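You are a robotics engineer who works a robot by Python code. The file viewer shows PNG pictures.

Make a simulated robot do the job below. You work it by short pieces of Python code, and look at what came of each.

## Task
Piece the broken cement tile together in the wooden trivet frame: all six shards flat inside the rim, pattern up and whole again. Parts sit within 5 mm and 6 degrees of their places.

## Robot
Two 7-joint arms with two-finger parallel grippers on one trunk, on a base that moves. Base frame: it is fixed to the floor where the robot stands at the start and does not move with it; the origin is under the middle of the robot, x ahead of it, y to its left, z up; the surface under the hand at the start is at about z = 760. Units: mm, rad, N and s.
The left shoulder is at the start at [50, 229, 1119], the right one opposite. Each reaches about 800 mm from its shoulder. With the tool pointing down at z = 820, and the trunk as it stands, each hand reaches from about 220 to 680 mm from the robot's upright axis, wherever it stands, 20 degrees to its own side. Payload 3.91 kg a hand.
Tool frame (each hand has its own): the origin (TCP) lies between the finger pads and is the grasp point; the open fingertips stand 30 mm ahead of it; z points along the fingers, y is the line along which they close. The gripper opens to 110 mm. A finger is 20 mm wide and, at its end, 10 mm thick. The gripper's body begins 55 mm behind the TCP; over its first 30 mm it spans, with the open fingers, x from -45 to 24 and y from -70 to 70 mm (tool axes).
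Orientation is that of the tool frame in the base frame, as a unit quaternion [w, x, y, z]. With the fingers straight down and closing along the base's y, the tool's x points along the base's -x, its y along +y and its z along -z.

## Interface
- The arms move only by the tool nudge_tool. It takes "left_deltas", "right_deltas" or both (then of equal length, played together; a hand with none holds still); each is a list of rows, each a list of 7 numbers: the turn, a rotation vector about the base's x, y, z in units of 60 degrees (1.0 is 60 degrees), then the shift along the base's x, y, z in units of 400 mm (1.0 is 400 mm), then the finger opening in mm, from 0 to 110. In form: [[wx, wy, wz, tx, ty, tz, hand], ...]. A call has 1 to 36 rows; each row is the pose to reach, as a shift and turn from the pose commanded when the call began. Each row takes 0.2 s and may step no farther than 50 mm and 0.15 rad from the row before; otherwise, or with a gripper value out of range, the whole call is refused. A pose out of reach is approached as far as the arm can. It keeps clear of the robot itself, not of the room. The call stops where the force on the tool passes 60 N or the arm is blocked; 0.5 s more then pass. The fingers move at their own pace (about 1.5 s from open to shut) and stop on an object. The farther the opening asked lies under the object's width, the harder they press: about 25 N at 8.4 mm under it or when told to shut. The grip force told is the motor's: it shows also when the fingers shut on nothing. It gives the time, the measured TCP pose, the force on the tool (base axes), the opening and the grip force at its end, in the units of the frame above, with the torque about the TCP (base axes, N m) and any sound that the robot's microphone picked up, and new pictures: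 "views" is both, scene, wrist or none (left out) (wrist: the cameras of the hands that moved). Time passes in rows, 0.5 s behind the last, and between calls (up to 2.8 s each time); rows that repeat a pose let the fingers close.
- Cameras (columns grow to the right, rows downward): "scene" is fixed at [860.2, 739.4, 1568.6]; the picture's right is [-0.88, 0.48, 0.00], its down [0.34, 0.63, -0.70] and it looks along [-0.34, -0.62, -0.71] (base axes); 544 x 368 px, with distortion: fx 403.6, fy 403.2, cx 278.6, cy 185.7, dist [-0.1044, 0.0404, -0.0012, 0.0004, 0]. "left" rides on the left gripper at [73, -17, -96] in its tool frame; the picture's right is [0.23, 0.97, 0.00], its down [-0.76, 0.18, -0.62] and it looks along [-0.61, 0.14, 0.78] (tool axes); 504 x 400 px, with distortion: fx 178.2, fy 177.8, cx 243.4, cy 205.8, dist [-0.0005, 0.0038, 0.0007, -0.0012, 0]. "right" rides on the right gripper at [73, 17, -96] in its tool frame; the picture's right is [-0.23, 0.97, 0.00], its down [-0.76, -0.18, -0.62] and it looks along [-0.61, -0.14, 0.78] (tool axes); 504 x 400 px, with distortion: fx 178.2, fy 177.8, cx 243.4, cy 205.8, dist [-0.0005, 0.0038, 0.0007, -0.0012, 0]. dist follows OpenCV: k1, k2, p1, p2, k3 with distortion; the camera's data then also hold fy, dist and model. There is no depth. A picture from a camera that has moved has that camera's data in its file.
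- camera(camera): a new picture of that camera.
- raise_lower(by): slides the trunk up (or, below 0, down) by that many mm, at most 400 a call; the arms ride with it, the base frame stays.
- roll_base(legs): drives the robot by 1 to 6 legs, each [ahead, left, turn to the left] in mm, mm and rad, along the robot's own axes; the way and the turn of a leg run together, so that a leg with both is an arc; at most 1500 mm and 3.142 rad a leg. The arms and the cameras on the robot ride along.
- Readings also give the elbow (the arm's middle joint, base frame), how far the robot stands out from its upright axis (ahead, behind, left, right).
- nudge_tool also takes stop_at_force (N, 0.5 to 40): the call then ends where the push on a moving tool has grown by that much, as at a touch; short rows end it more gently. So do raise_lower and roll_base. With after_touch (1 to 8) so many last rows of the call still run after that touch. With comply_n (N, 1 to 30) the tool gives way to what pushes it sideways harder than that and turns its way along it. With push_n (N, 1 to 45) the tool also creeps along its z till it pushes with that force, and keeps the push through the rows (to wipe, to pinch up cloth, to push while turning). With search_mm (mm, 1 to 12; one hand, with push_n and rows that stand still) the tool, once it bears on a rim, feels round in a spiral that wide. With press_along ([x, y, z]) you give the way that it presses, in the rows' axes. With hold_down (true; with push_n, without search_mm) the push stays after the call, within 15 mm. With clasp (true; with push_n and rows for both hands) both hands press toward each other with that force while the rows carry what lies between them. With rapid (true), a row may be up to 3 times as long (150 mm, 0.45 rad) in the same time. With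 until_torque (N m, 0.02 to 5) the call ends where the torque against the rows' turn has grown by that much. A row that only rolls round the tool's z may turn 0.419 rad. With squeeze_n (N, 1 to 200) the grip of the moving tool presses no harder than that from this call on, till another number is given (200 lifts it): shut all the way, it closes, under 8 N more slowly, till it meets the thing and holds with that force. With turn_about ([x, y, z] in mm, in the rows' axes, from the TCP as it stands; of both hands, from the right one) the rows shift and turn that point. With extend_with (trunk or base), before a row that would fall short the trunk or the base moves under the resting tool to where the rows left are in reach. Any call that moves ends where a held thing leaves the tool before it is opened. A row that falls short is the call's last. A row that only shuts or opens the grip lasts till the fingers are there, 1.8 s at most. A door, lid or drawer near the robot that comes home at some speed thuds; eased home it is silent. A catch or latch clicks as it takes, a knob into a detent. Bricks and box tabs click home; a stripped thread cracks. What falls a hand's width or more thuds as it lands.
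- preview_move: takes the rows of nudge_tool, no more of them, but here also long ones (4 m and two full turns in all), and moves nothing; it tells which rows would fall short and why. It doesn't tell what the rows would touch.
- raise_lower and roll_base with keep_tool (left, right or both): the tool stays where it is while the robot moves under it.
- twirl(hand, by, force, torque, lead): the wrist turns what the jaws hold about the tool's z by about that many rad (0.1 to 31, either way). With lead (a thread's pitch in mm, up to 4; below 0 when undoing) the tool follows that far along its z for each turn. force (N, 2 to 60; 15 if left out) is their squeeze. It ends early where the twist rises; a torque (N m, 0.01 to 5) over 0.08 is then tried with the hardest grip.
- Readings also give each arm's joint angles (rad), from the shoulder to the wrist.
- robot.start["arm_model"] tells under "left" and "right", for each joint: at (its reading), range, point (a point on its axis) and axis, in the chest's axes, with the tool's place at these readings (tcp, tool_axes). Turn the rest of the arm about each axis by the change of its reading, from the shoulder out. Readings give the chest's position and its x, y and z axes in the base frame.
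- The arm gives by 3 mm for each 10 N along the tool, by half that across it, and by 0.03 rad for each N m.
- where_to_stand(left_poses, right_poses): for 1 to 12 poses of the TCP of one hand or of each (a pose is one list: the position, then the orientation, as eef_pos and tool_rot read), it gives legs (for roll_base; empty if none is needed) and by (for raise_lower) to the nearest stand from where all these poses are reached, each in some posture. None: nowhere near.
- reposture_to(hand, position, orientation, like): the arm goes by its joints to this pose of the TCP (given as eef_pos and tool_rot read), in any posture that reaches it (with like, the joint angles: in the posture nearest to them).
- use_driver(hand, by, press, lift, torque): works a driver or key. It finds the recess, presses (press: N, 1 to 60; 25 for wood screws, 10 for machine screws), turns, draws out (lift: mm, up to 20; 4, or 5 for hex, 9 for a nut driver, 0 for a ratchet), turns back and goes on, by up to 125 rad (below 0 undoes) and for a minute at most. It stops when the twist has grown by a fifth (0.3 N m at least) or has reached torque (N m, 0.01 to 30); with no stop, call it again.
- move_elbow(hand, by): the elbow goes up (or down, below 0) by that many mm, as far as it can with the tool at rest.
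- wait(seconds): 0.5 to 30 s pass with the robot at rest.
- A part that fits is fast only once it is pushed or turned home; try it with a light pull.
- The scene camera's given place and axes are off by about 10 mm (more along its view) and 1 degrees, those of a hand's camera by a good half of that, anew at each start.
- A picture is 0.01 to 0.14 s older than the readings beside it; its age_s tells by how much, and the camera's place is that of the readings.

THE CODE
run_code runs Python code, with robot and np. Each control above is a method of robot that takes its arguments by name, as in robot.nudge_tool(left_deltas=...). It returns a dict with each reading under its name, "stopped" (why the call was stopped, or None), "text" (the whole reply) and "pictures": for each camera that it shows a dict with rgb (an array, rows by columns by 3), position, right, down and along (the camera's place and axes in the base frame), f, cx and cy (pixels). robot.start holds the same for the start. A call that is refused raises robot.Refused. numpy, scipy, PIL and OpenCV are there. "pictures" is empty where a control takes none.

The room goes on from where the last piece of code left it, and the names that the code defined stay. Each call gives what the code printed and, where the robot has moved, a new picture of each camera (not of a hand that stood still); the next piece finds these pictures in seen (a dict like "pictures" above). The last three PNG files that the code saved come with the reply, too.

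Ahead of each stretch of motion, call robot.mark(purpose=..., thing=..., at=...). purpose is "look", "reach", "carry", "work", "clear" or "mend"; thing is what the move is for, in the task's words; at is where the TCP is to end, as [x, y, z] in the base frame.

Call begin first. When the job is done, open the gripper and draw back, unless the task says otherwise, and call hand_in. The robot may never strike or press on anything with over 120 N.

Request:
begin()

```text
The code runs in /workdir/runs/start0.
clock: 0.0
left_eef_pos: [407.6, 254.3, 1062.3]
left_tool_rot: [0.001, 0.0, 1.0, -0.001]
left_contact_force: [-0.5, 0.3, -0.2]
left_wrist_torque: [-0.01, 0.0, -0.01]
left_finger_gap: 110.1
left_grasp_force: 0.0
left_joint angles: [1.689, 0.984, -1.272, 1.918, -1.363, 1.918, -2.161]
left_elbow: [236.2, 475.0, 1146.2]
right_eef_pos: [407.3, -88.9, 999.0]
right_tool_rot: [0.0, 0.0, 1.0, 0.0]
right_contact_force: [-0.5, -0.4, -0.9]
right_wrist_torque: [-0.01, -0.02, 0.02]
right_finger_gap: 109.6
right_grasp_force: 0.1
right_joint angles: [1.735, 0.555, -1.532, 1.888, -1.4, 1.646, -1.799]
right_elbow: [321.8, -375.7, 1165.1]
trunk travel left (down, up): [-339.0, 164.0]
robot x, y, heading: [-3.1, -1.9, 0.002]
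stands out: [455.0, 295.0, 544.0, 432.0]
chest position: [0.8, 0.0, 1119.6]
chest axes: [[1.0, 0.0, 0.0], [0.0, 1.0, 0.0], [0.0, 0.0, 1.0]]
at 0 s; pictures: scene, right, left
```

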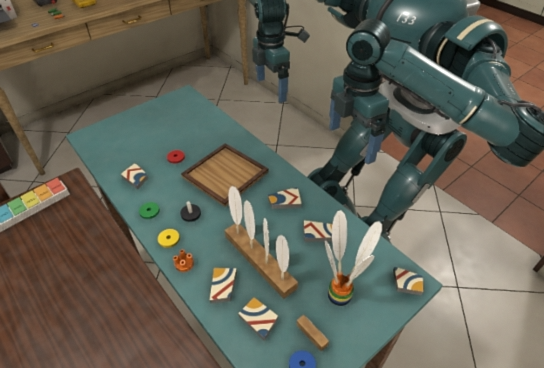

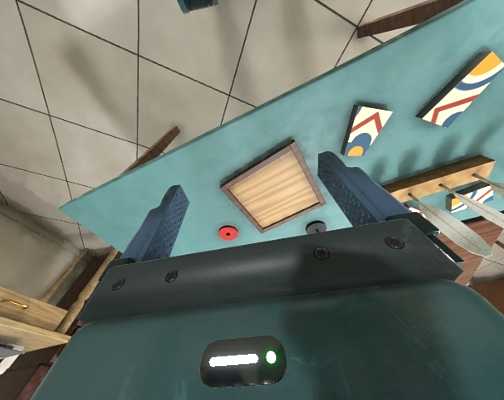

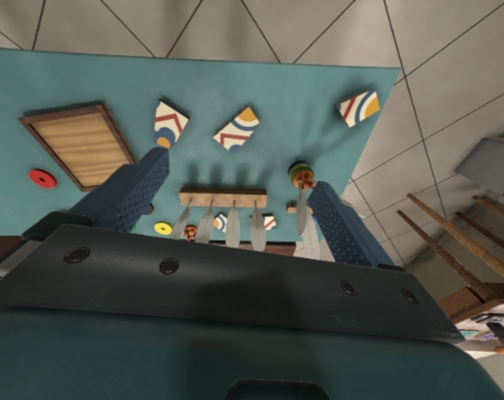

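```python
import cv2, os
from PIL import Image
S=robot.start
print(S.keys())
for k,v in S['pictures'].items():
    print(k,{a:(b if a!='rgb' else b.shape) for a,b in v.items()})
print(S['arm_model'])
print(os.listdir('.'))
def save(p,name,s=3,box=None):
    im=p['rgb'] if isinstance(p,dict) else p
    if box: im=im[box[1]:box[3],box[0]:box[2]]
    Image.fromarray(cv2.resize(np.ascontiguousarray(im),None,fx=s,fy=s,interpolation=cv2.INTER_CUBIC)).save(name)
for k in S['pictures']: save(S['pictures'][k],k+'0.png')
```

```text
dict_keys(['stopped', 'text', 'clock', 'left_eef_pos', 'left_tool_rot', 'left_contact_force', 'left_wrist_torque', 'left_finger_gap', 'left_grasp_force', 'left_joint angles', 'left_elbow', 'right_eef_pos', 'right_tool_rot', 'right_contact_force', 'right_wrist_torque', 'right_finger_gap', 'right_grasp_force', 'right_joint angles', 'right_elbow', 'trunk travel left (down, up)', 'robot x, y, heading', 'stands out', 'chest position', 'chest axes', 'pictures', 'arm_model'])
scene {'position': array([ 860.2,  739.4, 1568.6]), 'right': array([-0.8792,  0.4765,  0.    ]), 'down': array([ 0.3388,  0.6251, -0.7032]), 'along': array([-0.3351, -0.6183, -0.711 ]), 'f': 403.6, 'cx': 278.6, 'cy': 185.7, 'fy': 403.2, 'dist': array([-0.1044,  0.0404, -0.0012,  0.0004,  0.    ]), 'model': 'radial', 'age_s': 0.086, 'rgb': (368, 544, 3)}
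right {'position': array([ 334.2,  -73.5, 1094.8]), 'right': array([ 2.272e-01,  9.739e-01, -6.000e-04]), 'down': array([ 0.7626, -0.1776,  0.622 ]), 'along': array([ 0.6056, -0.1417, -0.7831]), 'f': 178.2, 'cx': 243.4, 'cy': 205.8, 'fy': 177.8, 'dist': array([-0.0005,  0.0038,  0.0007, -0.0012,  0.    ]), 'model': 'radial', 'age_s': 0.042, 'rgb': (400, 504, 3)}
left {'position': array([ 335.1,  237. , 1157.5]), 'right': array([-2.279e-01,  9.737e-01, -3.000e-04]), 'down': array([0.7637, 0.179 , 0.6203]), 'along': array([ 0.604 ,  0.1411, -0.7843]), 'f': 178.2, 'cx': 243.4, 'cy': 205.8, 'fy': 177.8, 'dist': array([-0.0005,  0.0038,  0.0007, -0.0012,  0.    ]), 'model': 'radial', 'age_s': 0.029, 'rgb': (400, 504, 3)}
{'left': {'at': [1.69035, 0.98384, -1.272, 1.91794, -1.36275, 1.91881, -2.16002], 'range': [[-1.15192, 2.96706], [-0.40143, 2.56563], [-2.56563, 2.56563], [0.03491, 2.51327], [-2.86234, 2.86234], [-2.00713, 2.00713], [-3.00197, 3.00197]], 'point': [[50.0, 164.6, 0.0], [50.0, 229.0, 0.0], [101.1, 306.4, 6.1], [235.5, 476.5, 28.2], [301.2, 413.6, 64.9], [407.9, 254.3, 134.6], [407.9, 254.3, 79.6]], 'axis': [[0.0, -1.0, 0.0], [-0.1192, 0.0, 0.9929], [-0.5498, -0.8327, -0.066], [0.3573, -0.163, -0.9196], [-0.5229, 0.7809, -0.3416], [0.831, 0.5563, -0.0004], [0.0, 0.0007, 1.0]], 'slides': [False, False, False, False, False, False, False], 'tcp': [407.9, 254.2, -55.4], 'tool_axes': [[-1.0, -0.0006, 0.0], [-0.0006, 1.0, -0.0007], [0.0, -0.0007, -1.0]]}, 'right': {'at': [1.73486, 0.55536, -1.5324, 1.88862, -1.39906, 1.64532, -1.79909], 'range': [[-1.15192, 2.96706], [-0.40143, 2.56563], [-2.56563, 2.56563], [0.03491, 2.51327], [-2.86234, 2.86234], [-2.00713, 2.00713], [-3.00197, 3.00197]], 'point': [[50.0, -164.6, 0.0], [50.0, -229.0, 0.0], [128.0, -278.0, 12.9], [320.1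, -375.5, 45.5], [361.0, -286.9, 56.1], [407.0, -88.8, 71.2], [407.0, -88.8, 16.2]], 'axis': [[0.0, -1.0, 0.0], [0.1634, 0.0, -0.9866], [0.8383, -0.5273, 0.1388], [-0.1832, -0.0326, 0.9825], [0.2259, 0.9713, 0.0744], [-0.974, 0.2265, -0.0002], [0.0002, -0.0002, -1.0]], 'slides': [False, False, False, False, False, False, False], 'tcp': [407.1, -88.8, -118.8], 'tool_axes': [[-1.0, 0.0003, -0.0002], [0.0003, 1.0, -0.0002], [0.0002, -0.0002, -1.0]]}}
['now.json', '.link', '.new', '.mark', '.shown', 'printed.txt', 'pics']
at 0 s; pictures: scene0.png, right0.png, left0.png
```

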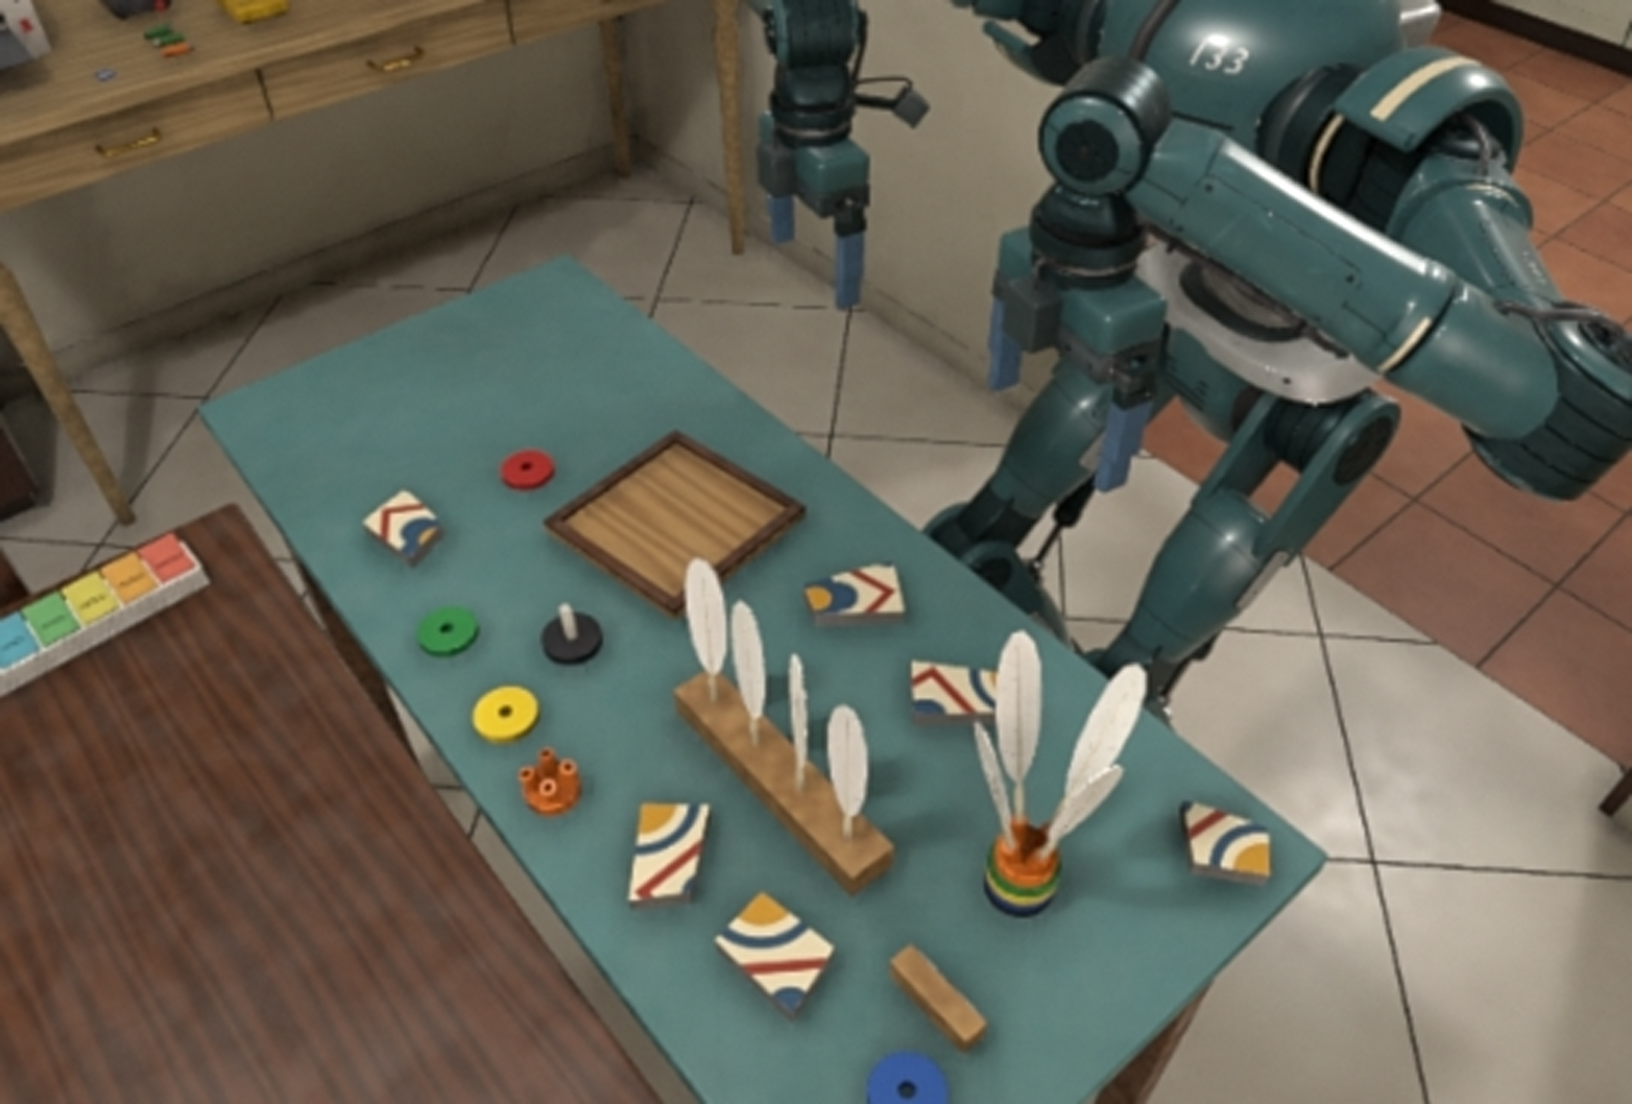

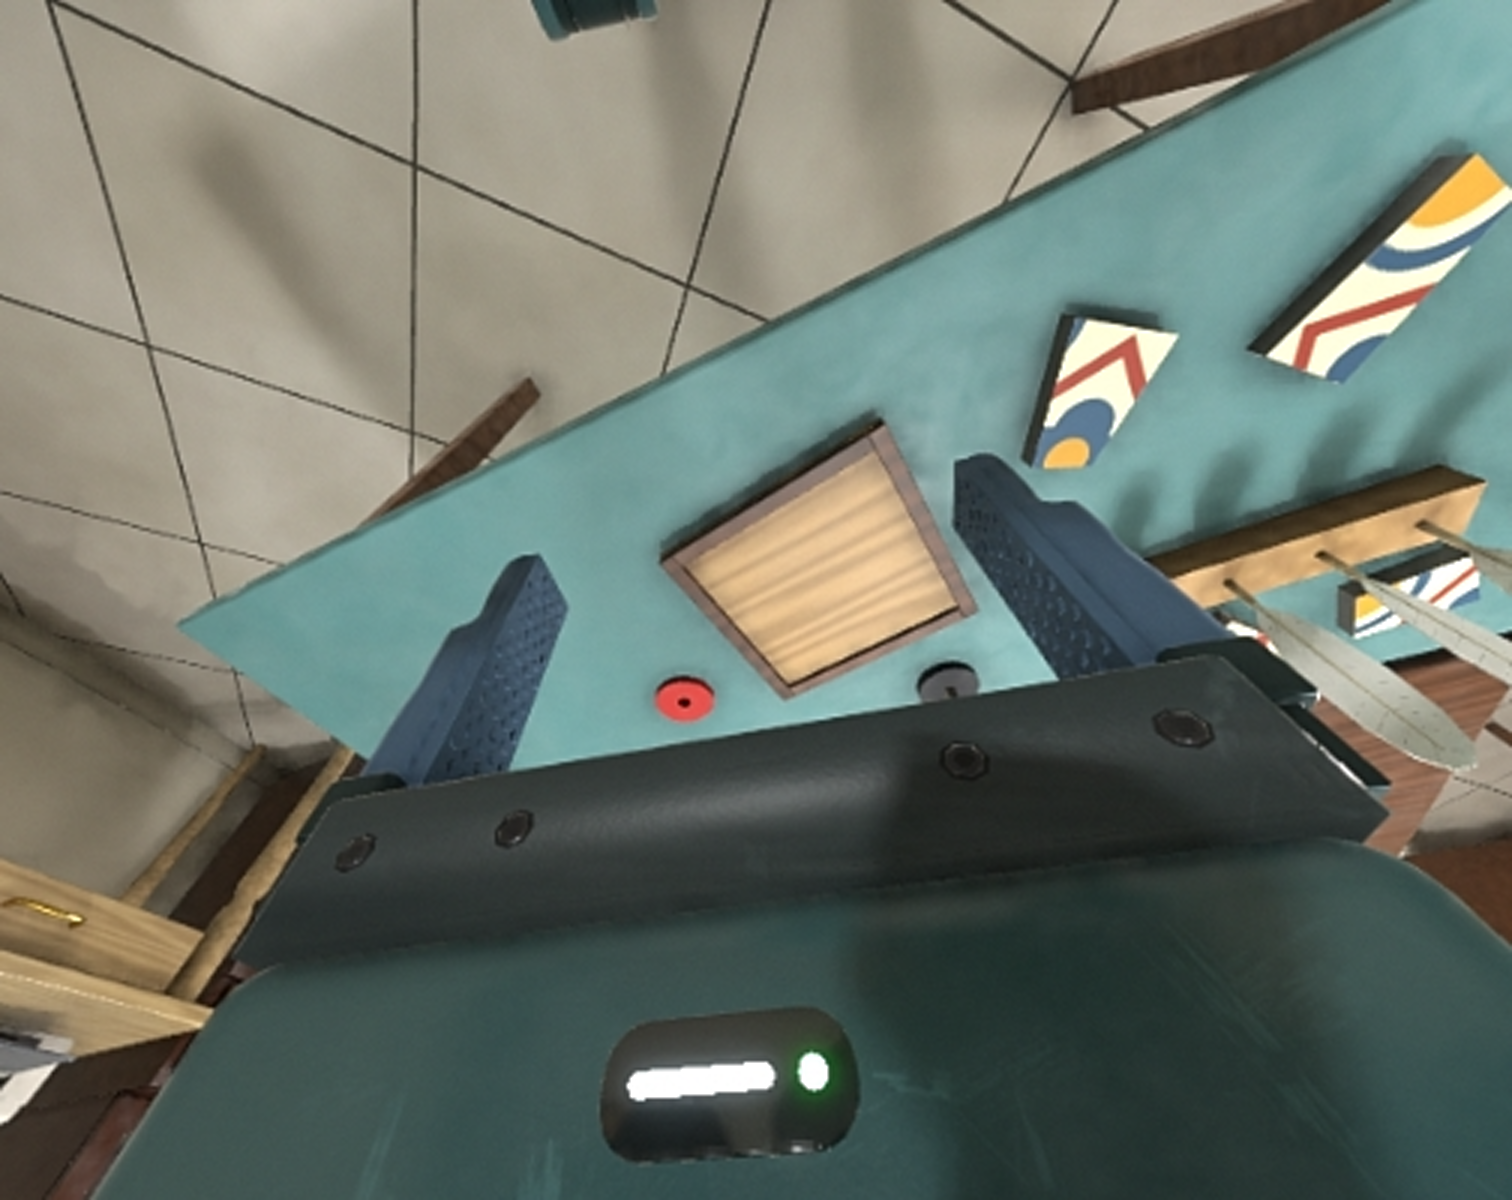

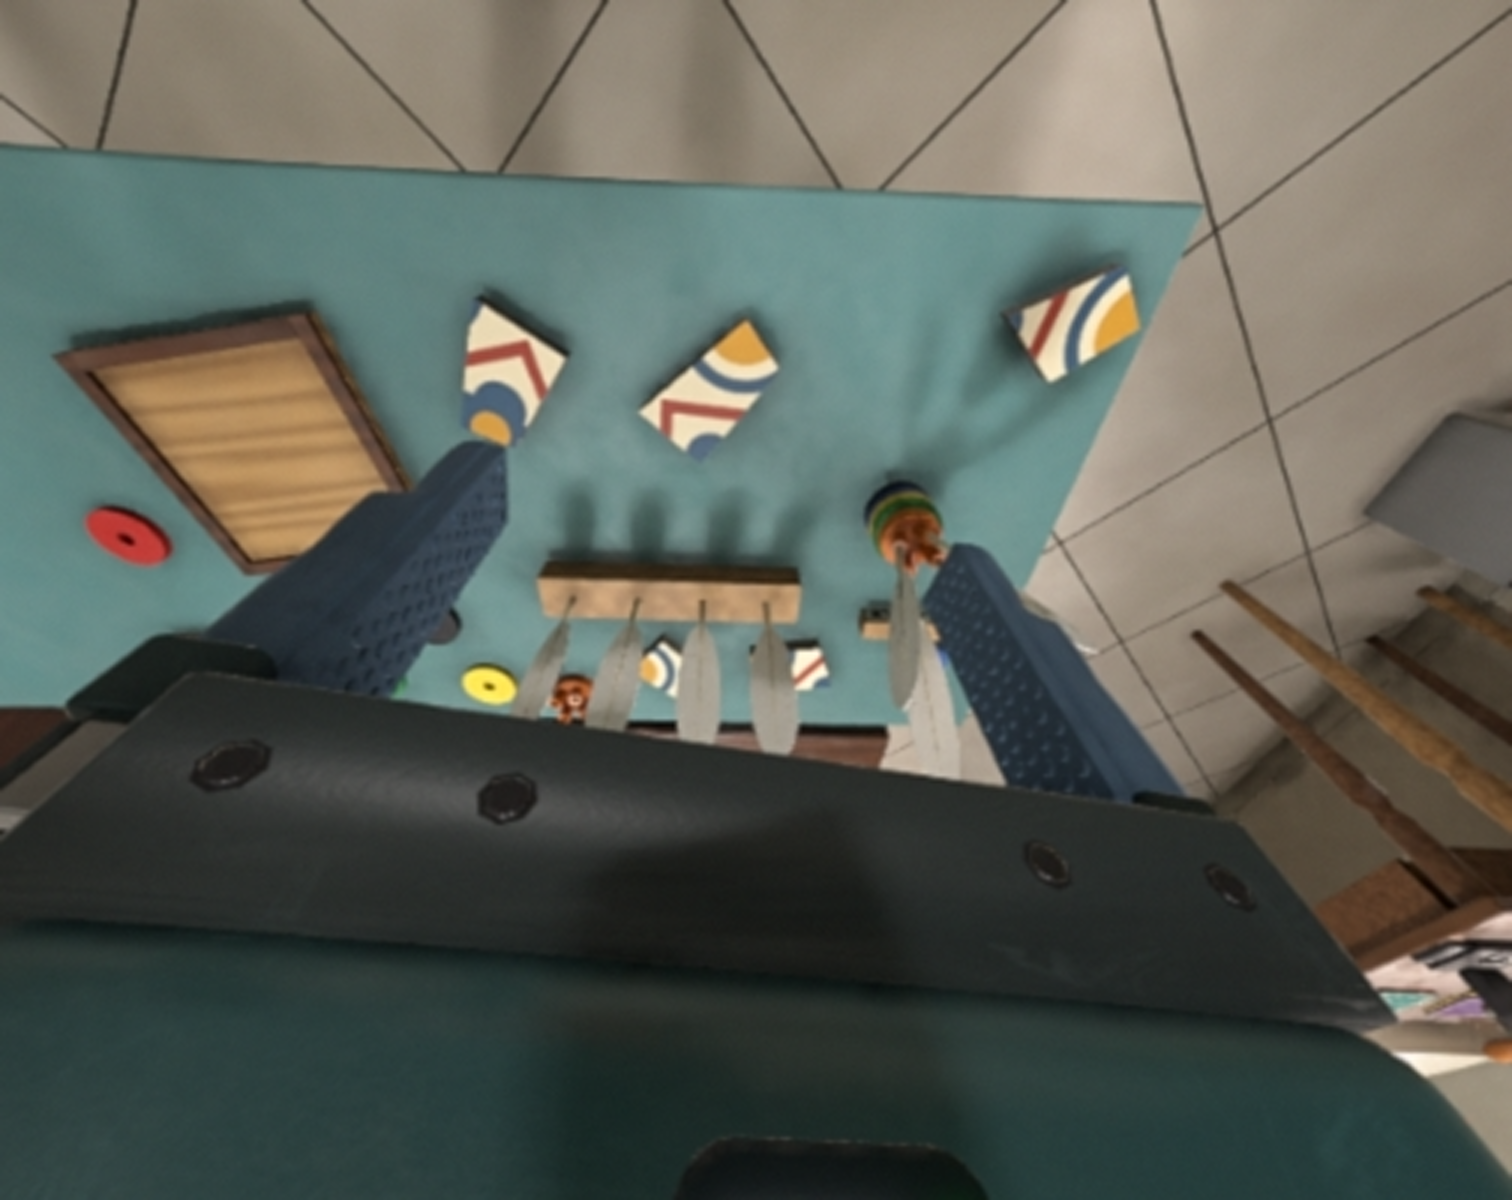

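```python
from scipy.spatial.transform import Rotation as Rot
from scipy.optimize import least_squares
def Kof(p): return np.array([[p['f'],0,p['cx']],[0,p['fy'],p['cy']],[0,0,1.]])
def Rof(p):
    R=np.array([p['right'],p['down'],p['along']],float)
    u,s,vt=np.linalg.svd(R); return u@vt
def proj(p,X):
    X=np.asarray(X,float); sh=X.shape[:-1]
    c=(X.reshape(-1,3)-p['position'])@Rof(p).T
    z=np.maximum(c[:,2],1e-3)
    x=c[:,0]/z;y=c[:,1]/z
    k1,k2,p1,p2,k3=p['dist']; r2=x*x+y*y
    f=1+k1*r2+k2*r2*r2+k3*r2**3
    xd=x*f+2*p1*x*y+p2*(r2+2*x*x); yd=y*f+p1*(r2+2*y*y)+2*p2*x*y
    return np.stack([xd*p['f']+p['cx'],yd*p['fy']+p['cy']],-1).reshape(*sh,2)
def ray(p,uv):
    uv=np.asarray(uv,float).reshape(-1,1,2)
    n=cv2.undistortPointsIter(uv,Kof(p),np.array(p['dist'],float),None,None,(3,50,1e-9)).reshape(-1,2)
    d=np.c_[n,np.ones(len(n))]@Rof(p)
    return d/np.linalg.norm(d,axis=1)[:,None]
def unproj(p,uv,z):
    d=ray(p,uv); t=(z-p['position'][2])/d[:,2]
    return p['position']+d*t[:,None]
def ortho(p,x0,x1,y0,y1,z,s=2):
    # image: up=+x, left=+y
    xs=x1-(np.arange(int((x1-x0)*s))+.5)/s; ys=y1-(np.arange(int((y1-y0)*s))+.5)/s
    X,Y=np.meshgrid(xs,ys,indexing='ij')
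    uv=proj(p,np.stack([X,Y,np.full_like(X,z)],-1)).astype(np.float32)
    return cv2.remap(np.clip(p['rgb'],0,255).astype(np.uint8),uv[...,0],uv[...,1],cv2.INTER_CUBIC)
def grid(im,x0,x1,y0,y1,s,step=50):
    im=im.copy()
    for x in np.arange(np.ceil(x0/step)*step,x1,step):
        r=int((x1-x)*s); cv2.line(im,(0,r),(12,r),(255,255,0),1); cv2.putText(im,str(int(x)),(14,r+4),0,0.4,(255,255,0),1)
        for y in np.arange(np.ceil(y0/step)*step,y1,step):
            c=int((y1-y)*s); cv2.drawMarker(im,(c,r),(255,255,0),0,5,1)
    for y in np.arange(np.ceil(y0/step)*step,y1,step):
        c=int((y1-y)*s); cv2.putText(im,str(int(y)),(c-10,12),0,0.4,(255,255,0),1)
    return im
def avgpic(name,n=6):
    ps=[robot.camera(camera=name)['pictures'][name] for i in range(n)]
    p=dict(ps[-1]); p['rgb']=np.mean([q['rgb'].astype(np.float32) for q in ps],0).round().astype(np.uint8)
    return p
P0={k:avgpic(k,4) for k in ['scene','left','right']}
print(np.abs(P0['scene']['rgb'].astype(int)-S['pictures']['scene']['rgb']).mean())
for k in P0:
    print(P0[k]['position'])
    Image.fromarray(grid(ortho(P0[k],150,850,-450,650,772,1.5),150,850,-450,650,1.5)).save('o_'+k+'.png')
```

```text
0.6712389439471441
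[ 860.2  739.4 1568.6]
[ 335.1  237.  1157.5]
[ 334.2  -73.5 1094.8]
at 0 s; pictures: o_scene.png, o_left.png, o_right.png
```

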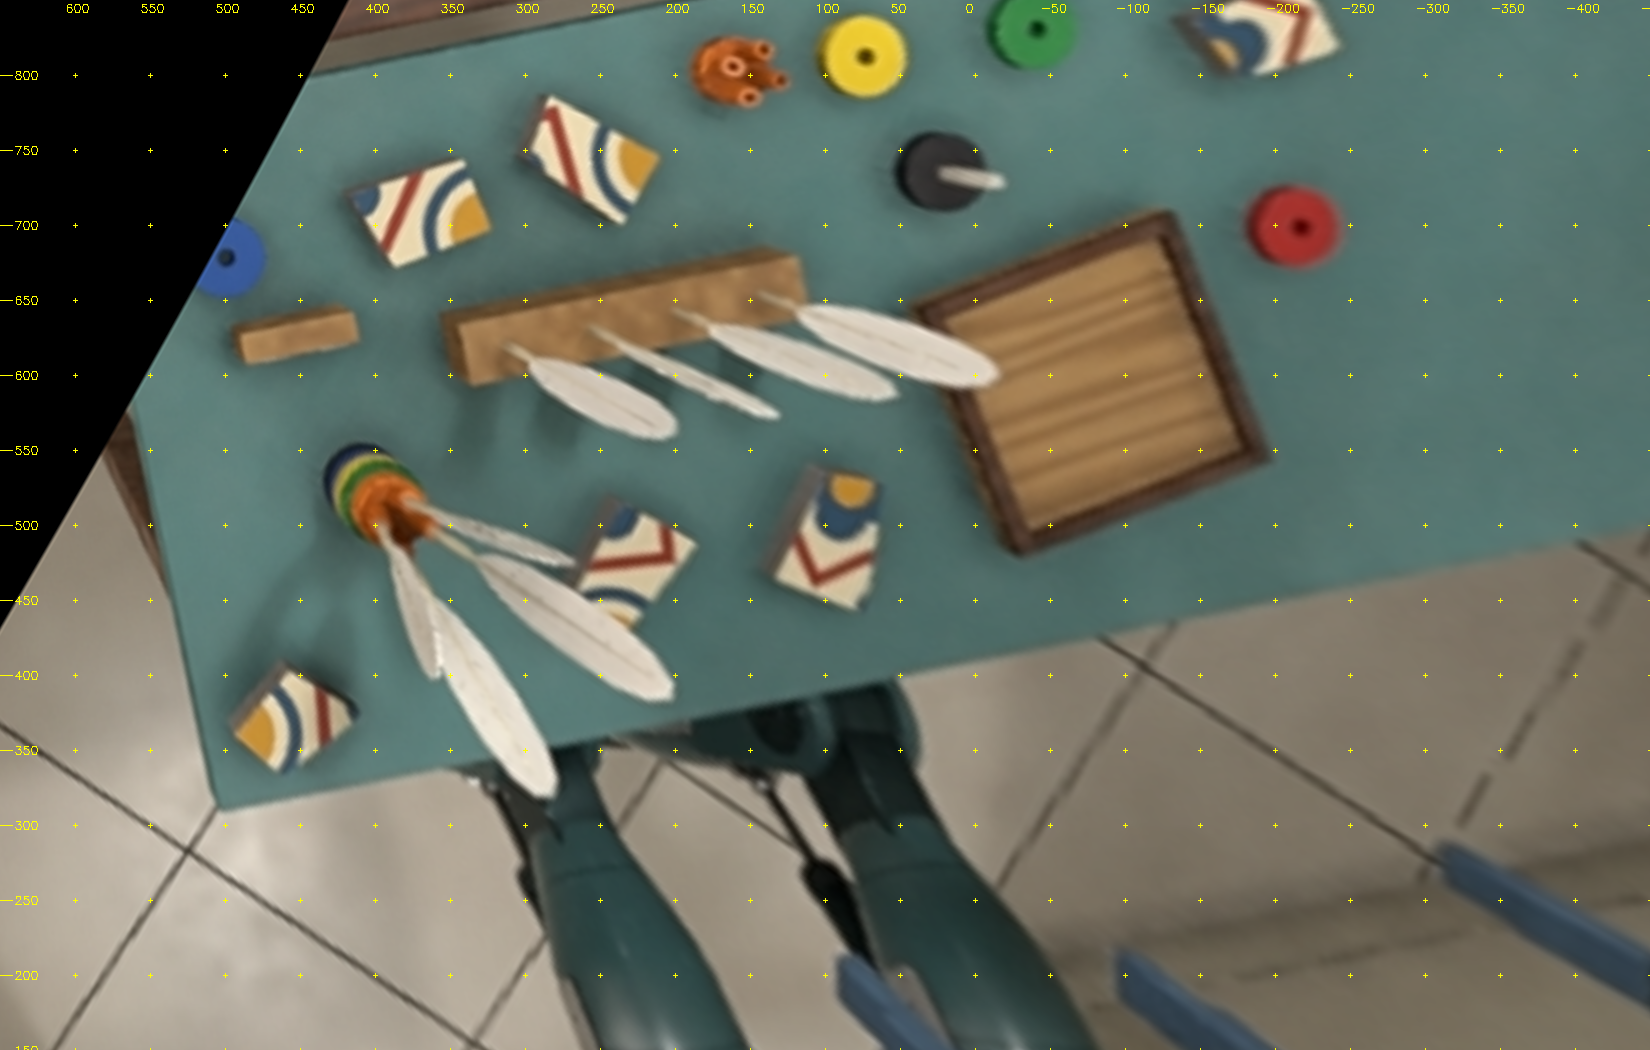

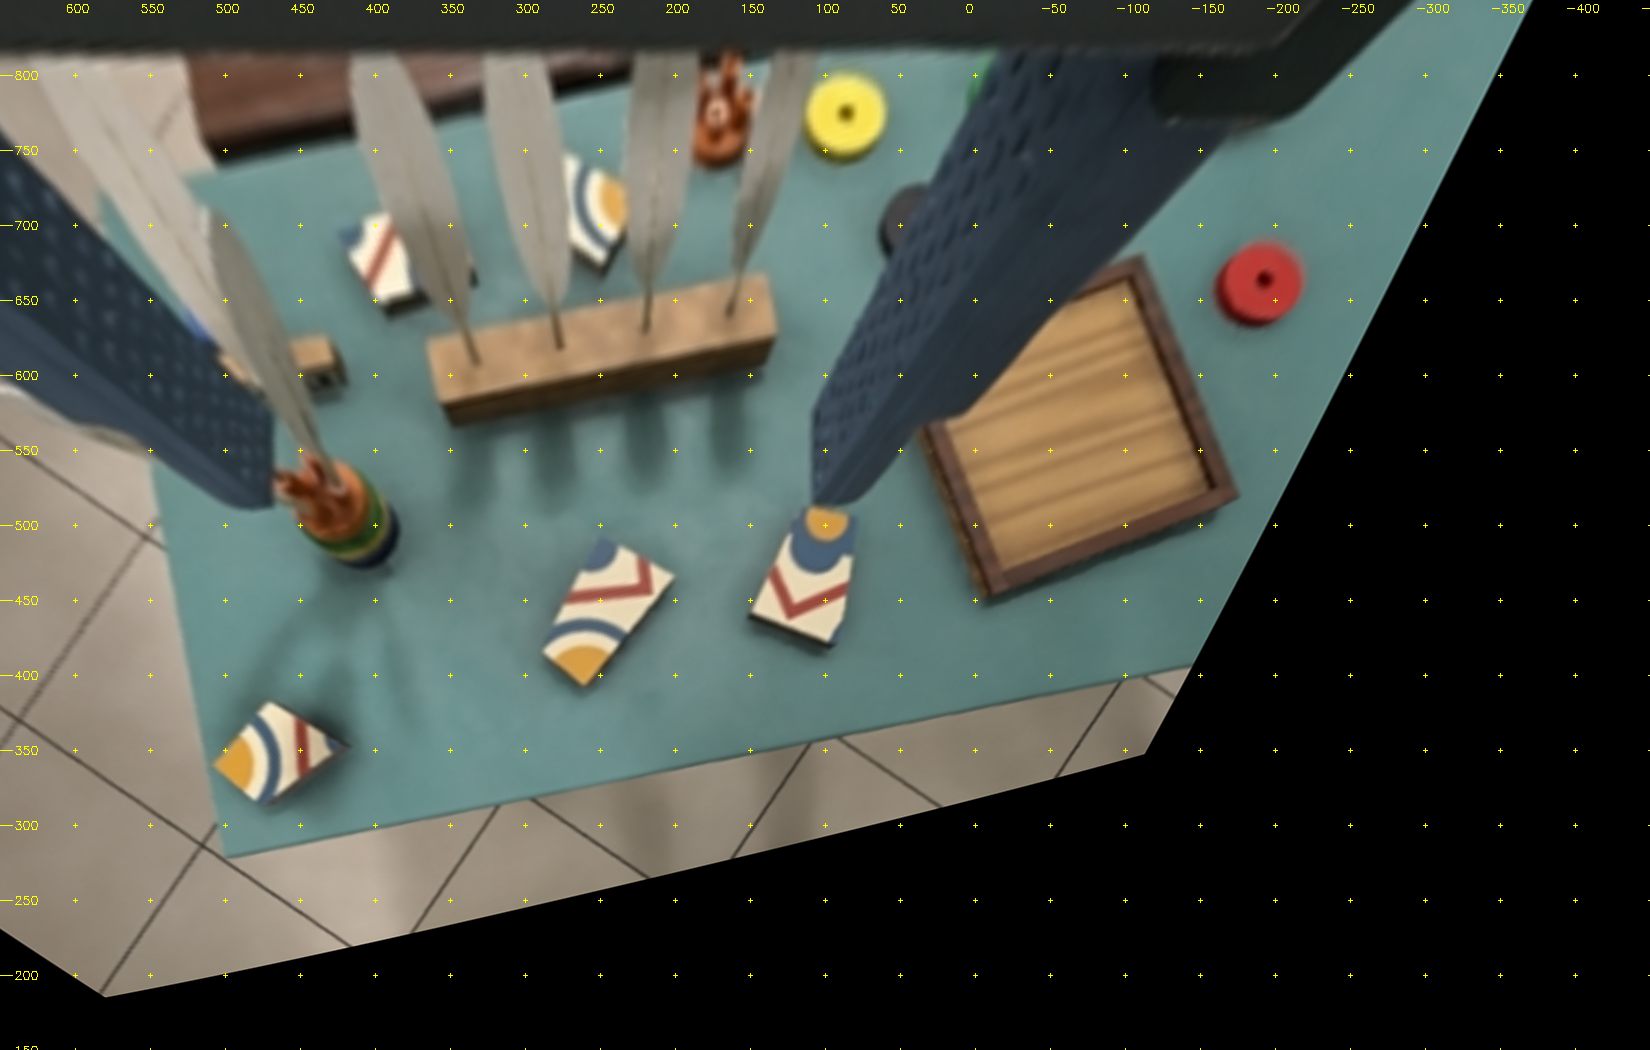

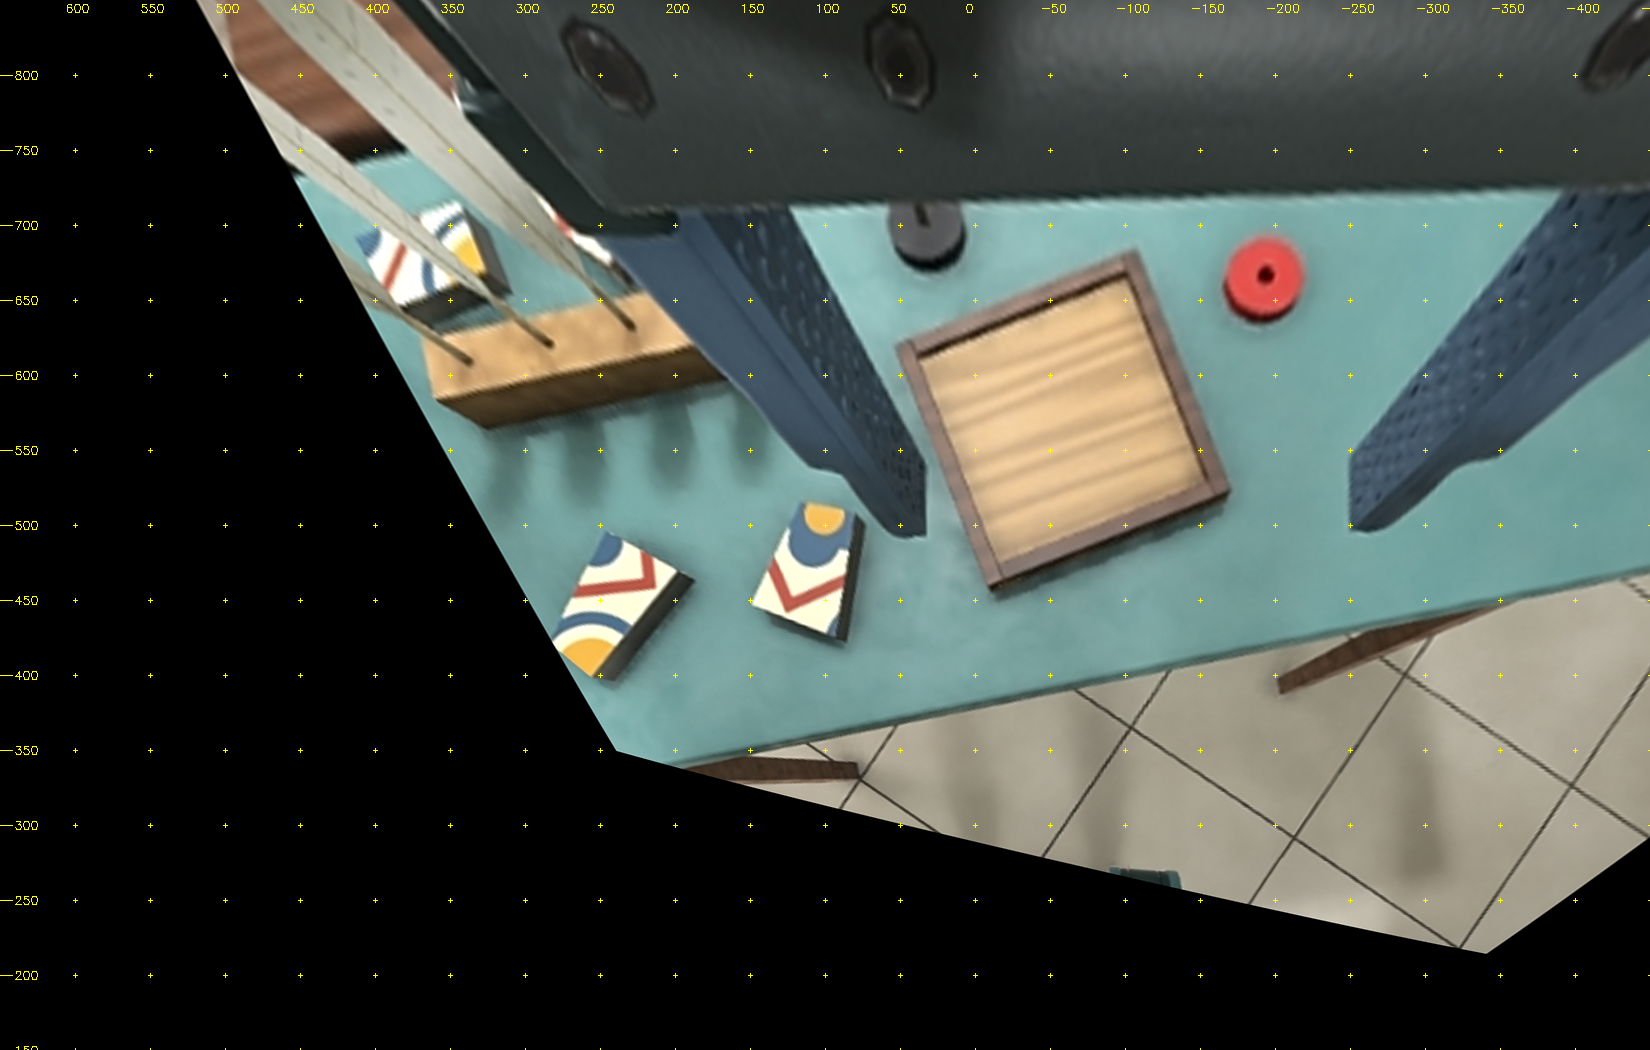

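```python
def tile(p,cx,cy,z,h=65,s=4,step=10):
    im=ortho(p,cx-h,cx+h,cy-h,cy+h,z,s)
    return im
cent={'scene':{'A':(490,100),'B':(470,230),'C':(372,455),'D':(710,372),'E':(745,258),'F':(835,-188)},
'left':{'A':(470,113),'B':(443,245),'C':(350,463),'D':(680,380),'E':(715,265)},
'right':{'A':(470,113),'B':(445,240),'D':(680,365)}}
for k in cent:
    ims=[tile(P0[k],*c,775) for n,c in cent[k].items()]
    while len(ims)<6: ims.append(np.zeros_like(ims[0]))
    Image.fromarray(np.vstack([np.hstack(ims[:3]),np.hstack(ims[3:])])).save('t_'+k+'.png')
```

```text
at 0 s; pictures: t_scene.png, t_left.png, t_right.png
```

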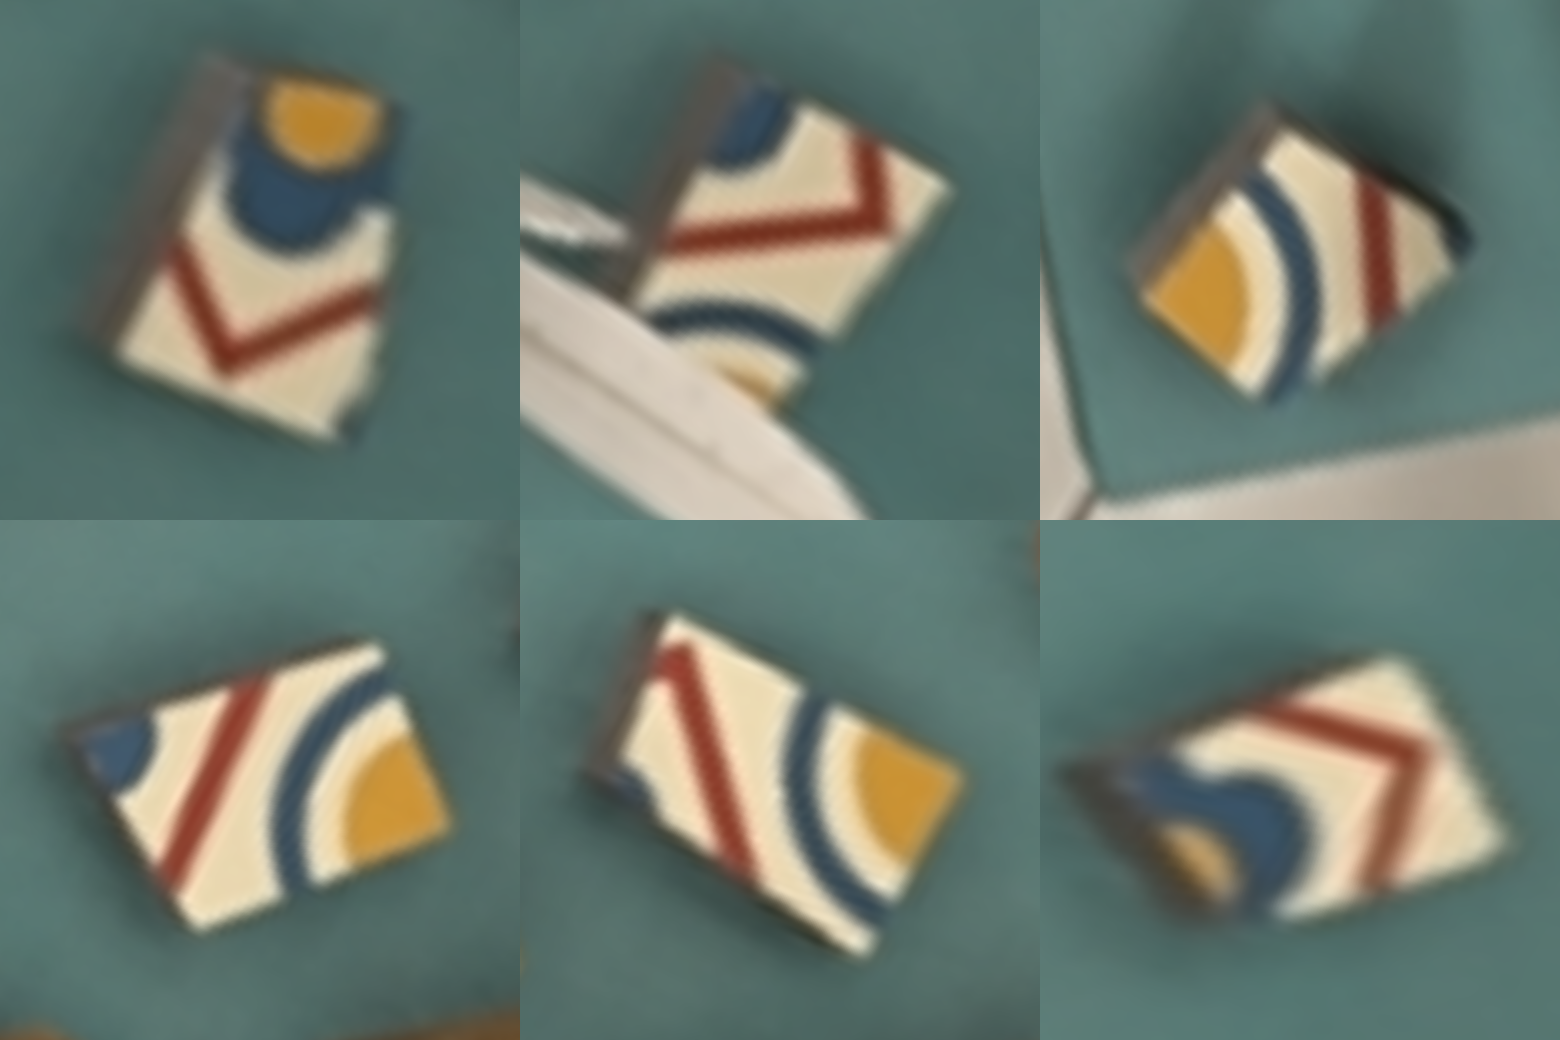

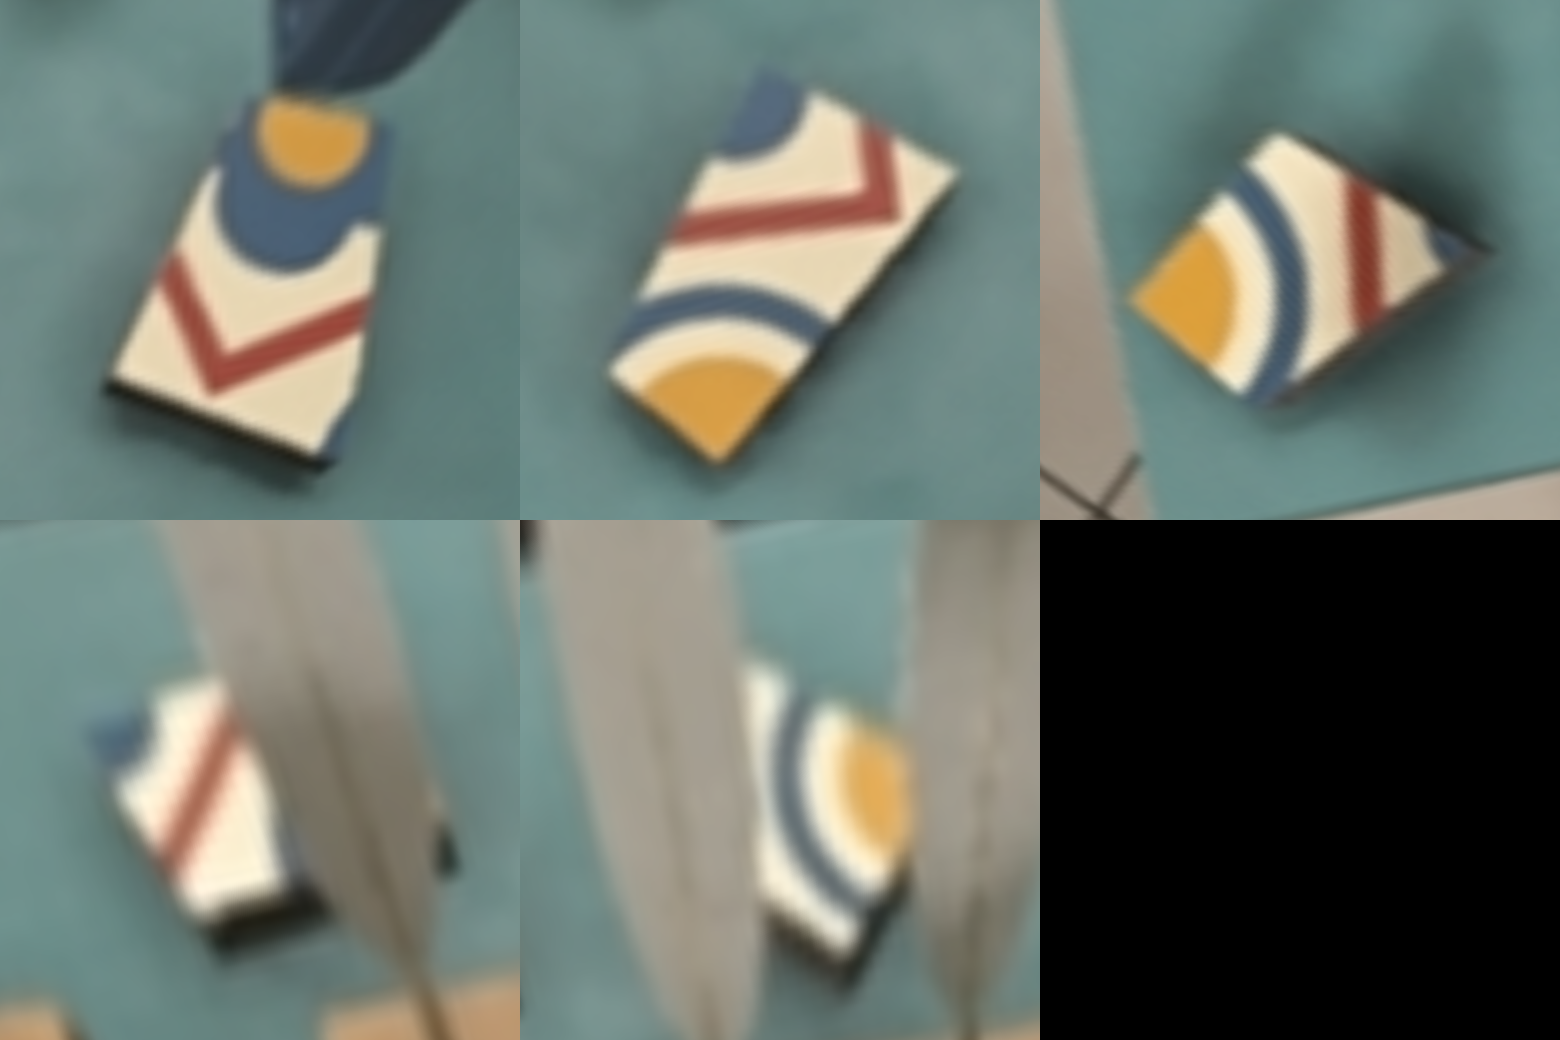

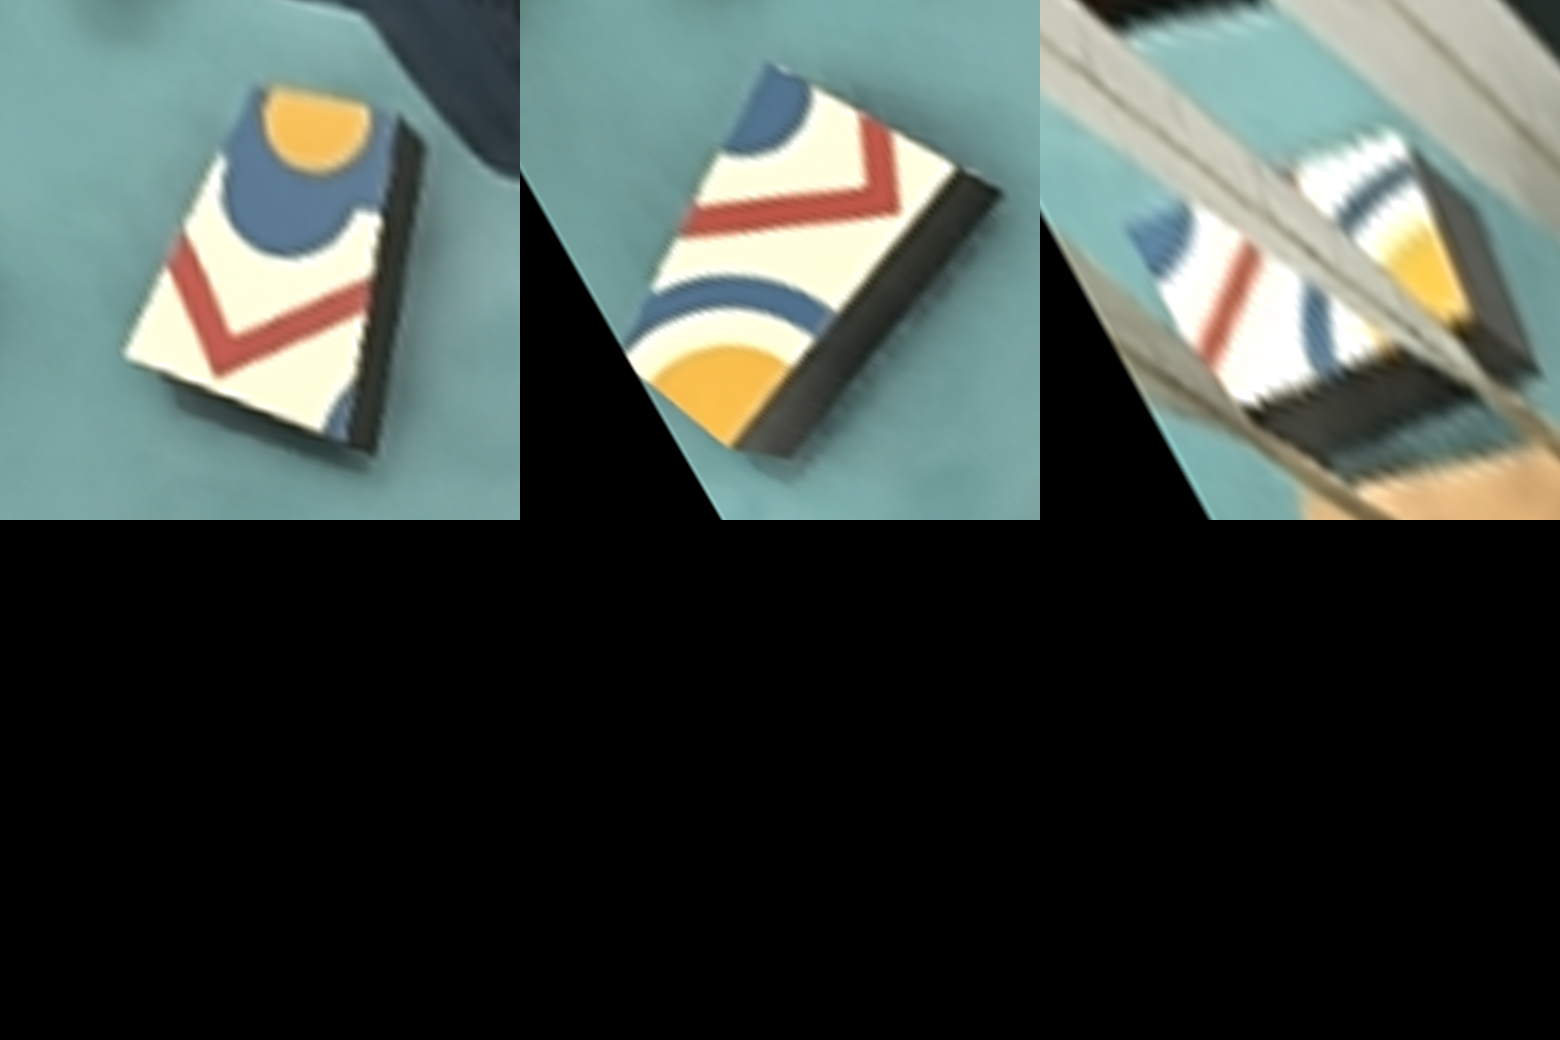

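```python
a=ortho(P0['scene'],460,730,-215,55,775,3); b=ortho(P0['left'],435,705,-195,75,775,3); c=ortho(P0['right'],435,705,-195,75,775,3)
Image.fromarray(np.vstack([np.hstack([a,b]),np.hstack([c,np.zeros_like(c)])])).save('fr.png')
save(P0['scene'],'sc_h.png',8,(230,0,430,180))
save(P0['scene'],'sc_f.png',8,(210,170,410,330))
```

```text
at 0 s; pictures: fr.png, sc_h.png, sc_f.png
```

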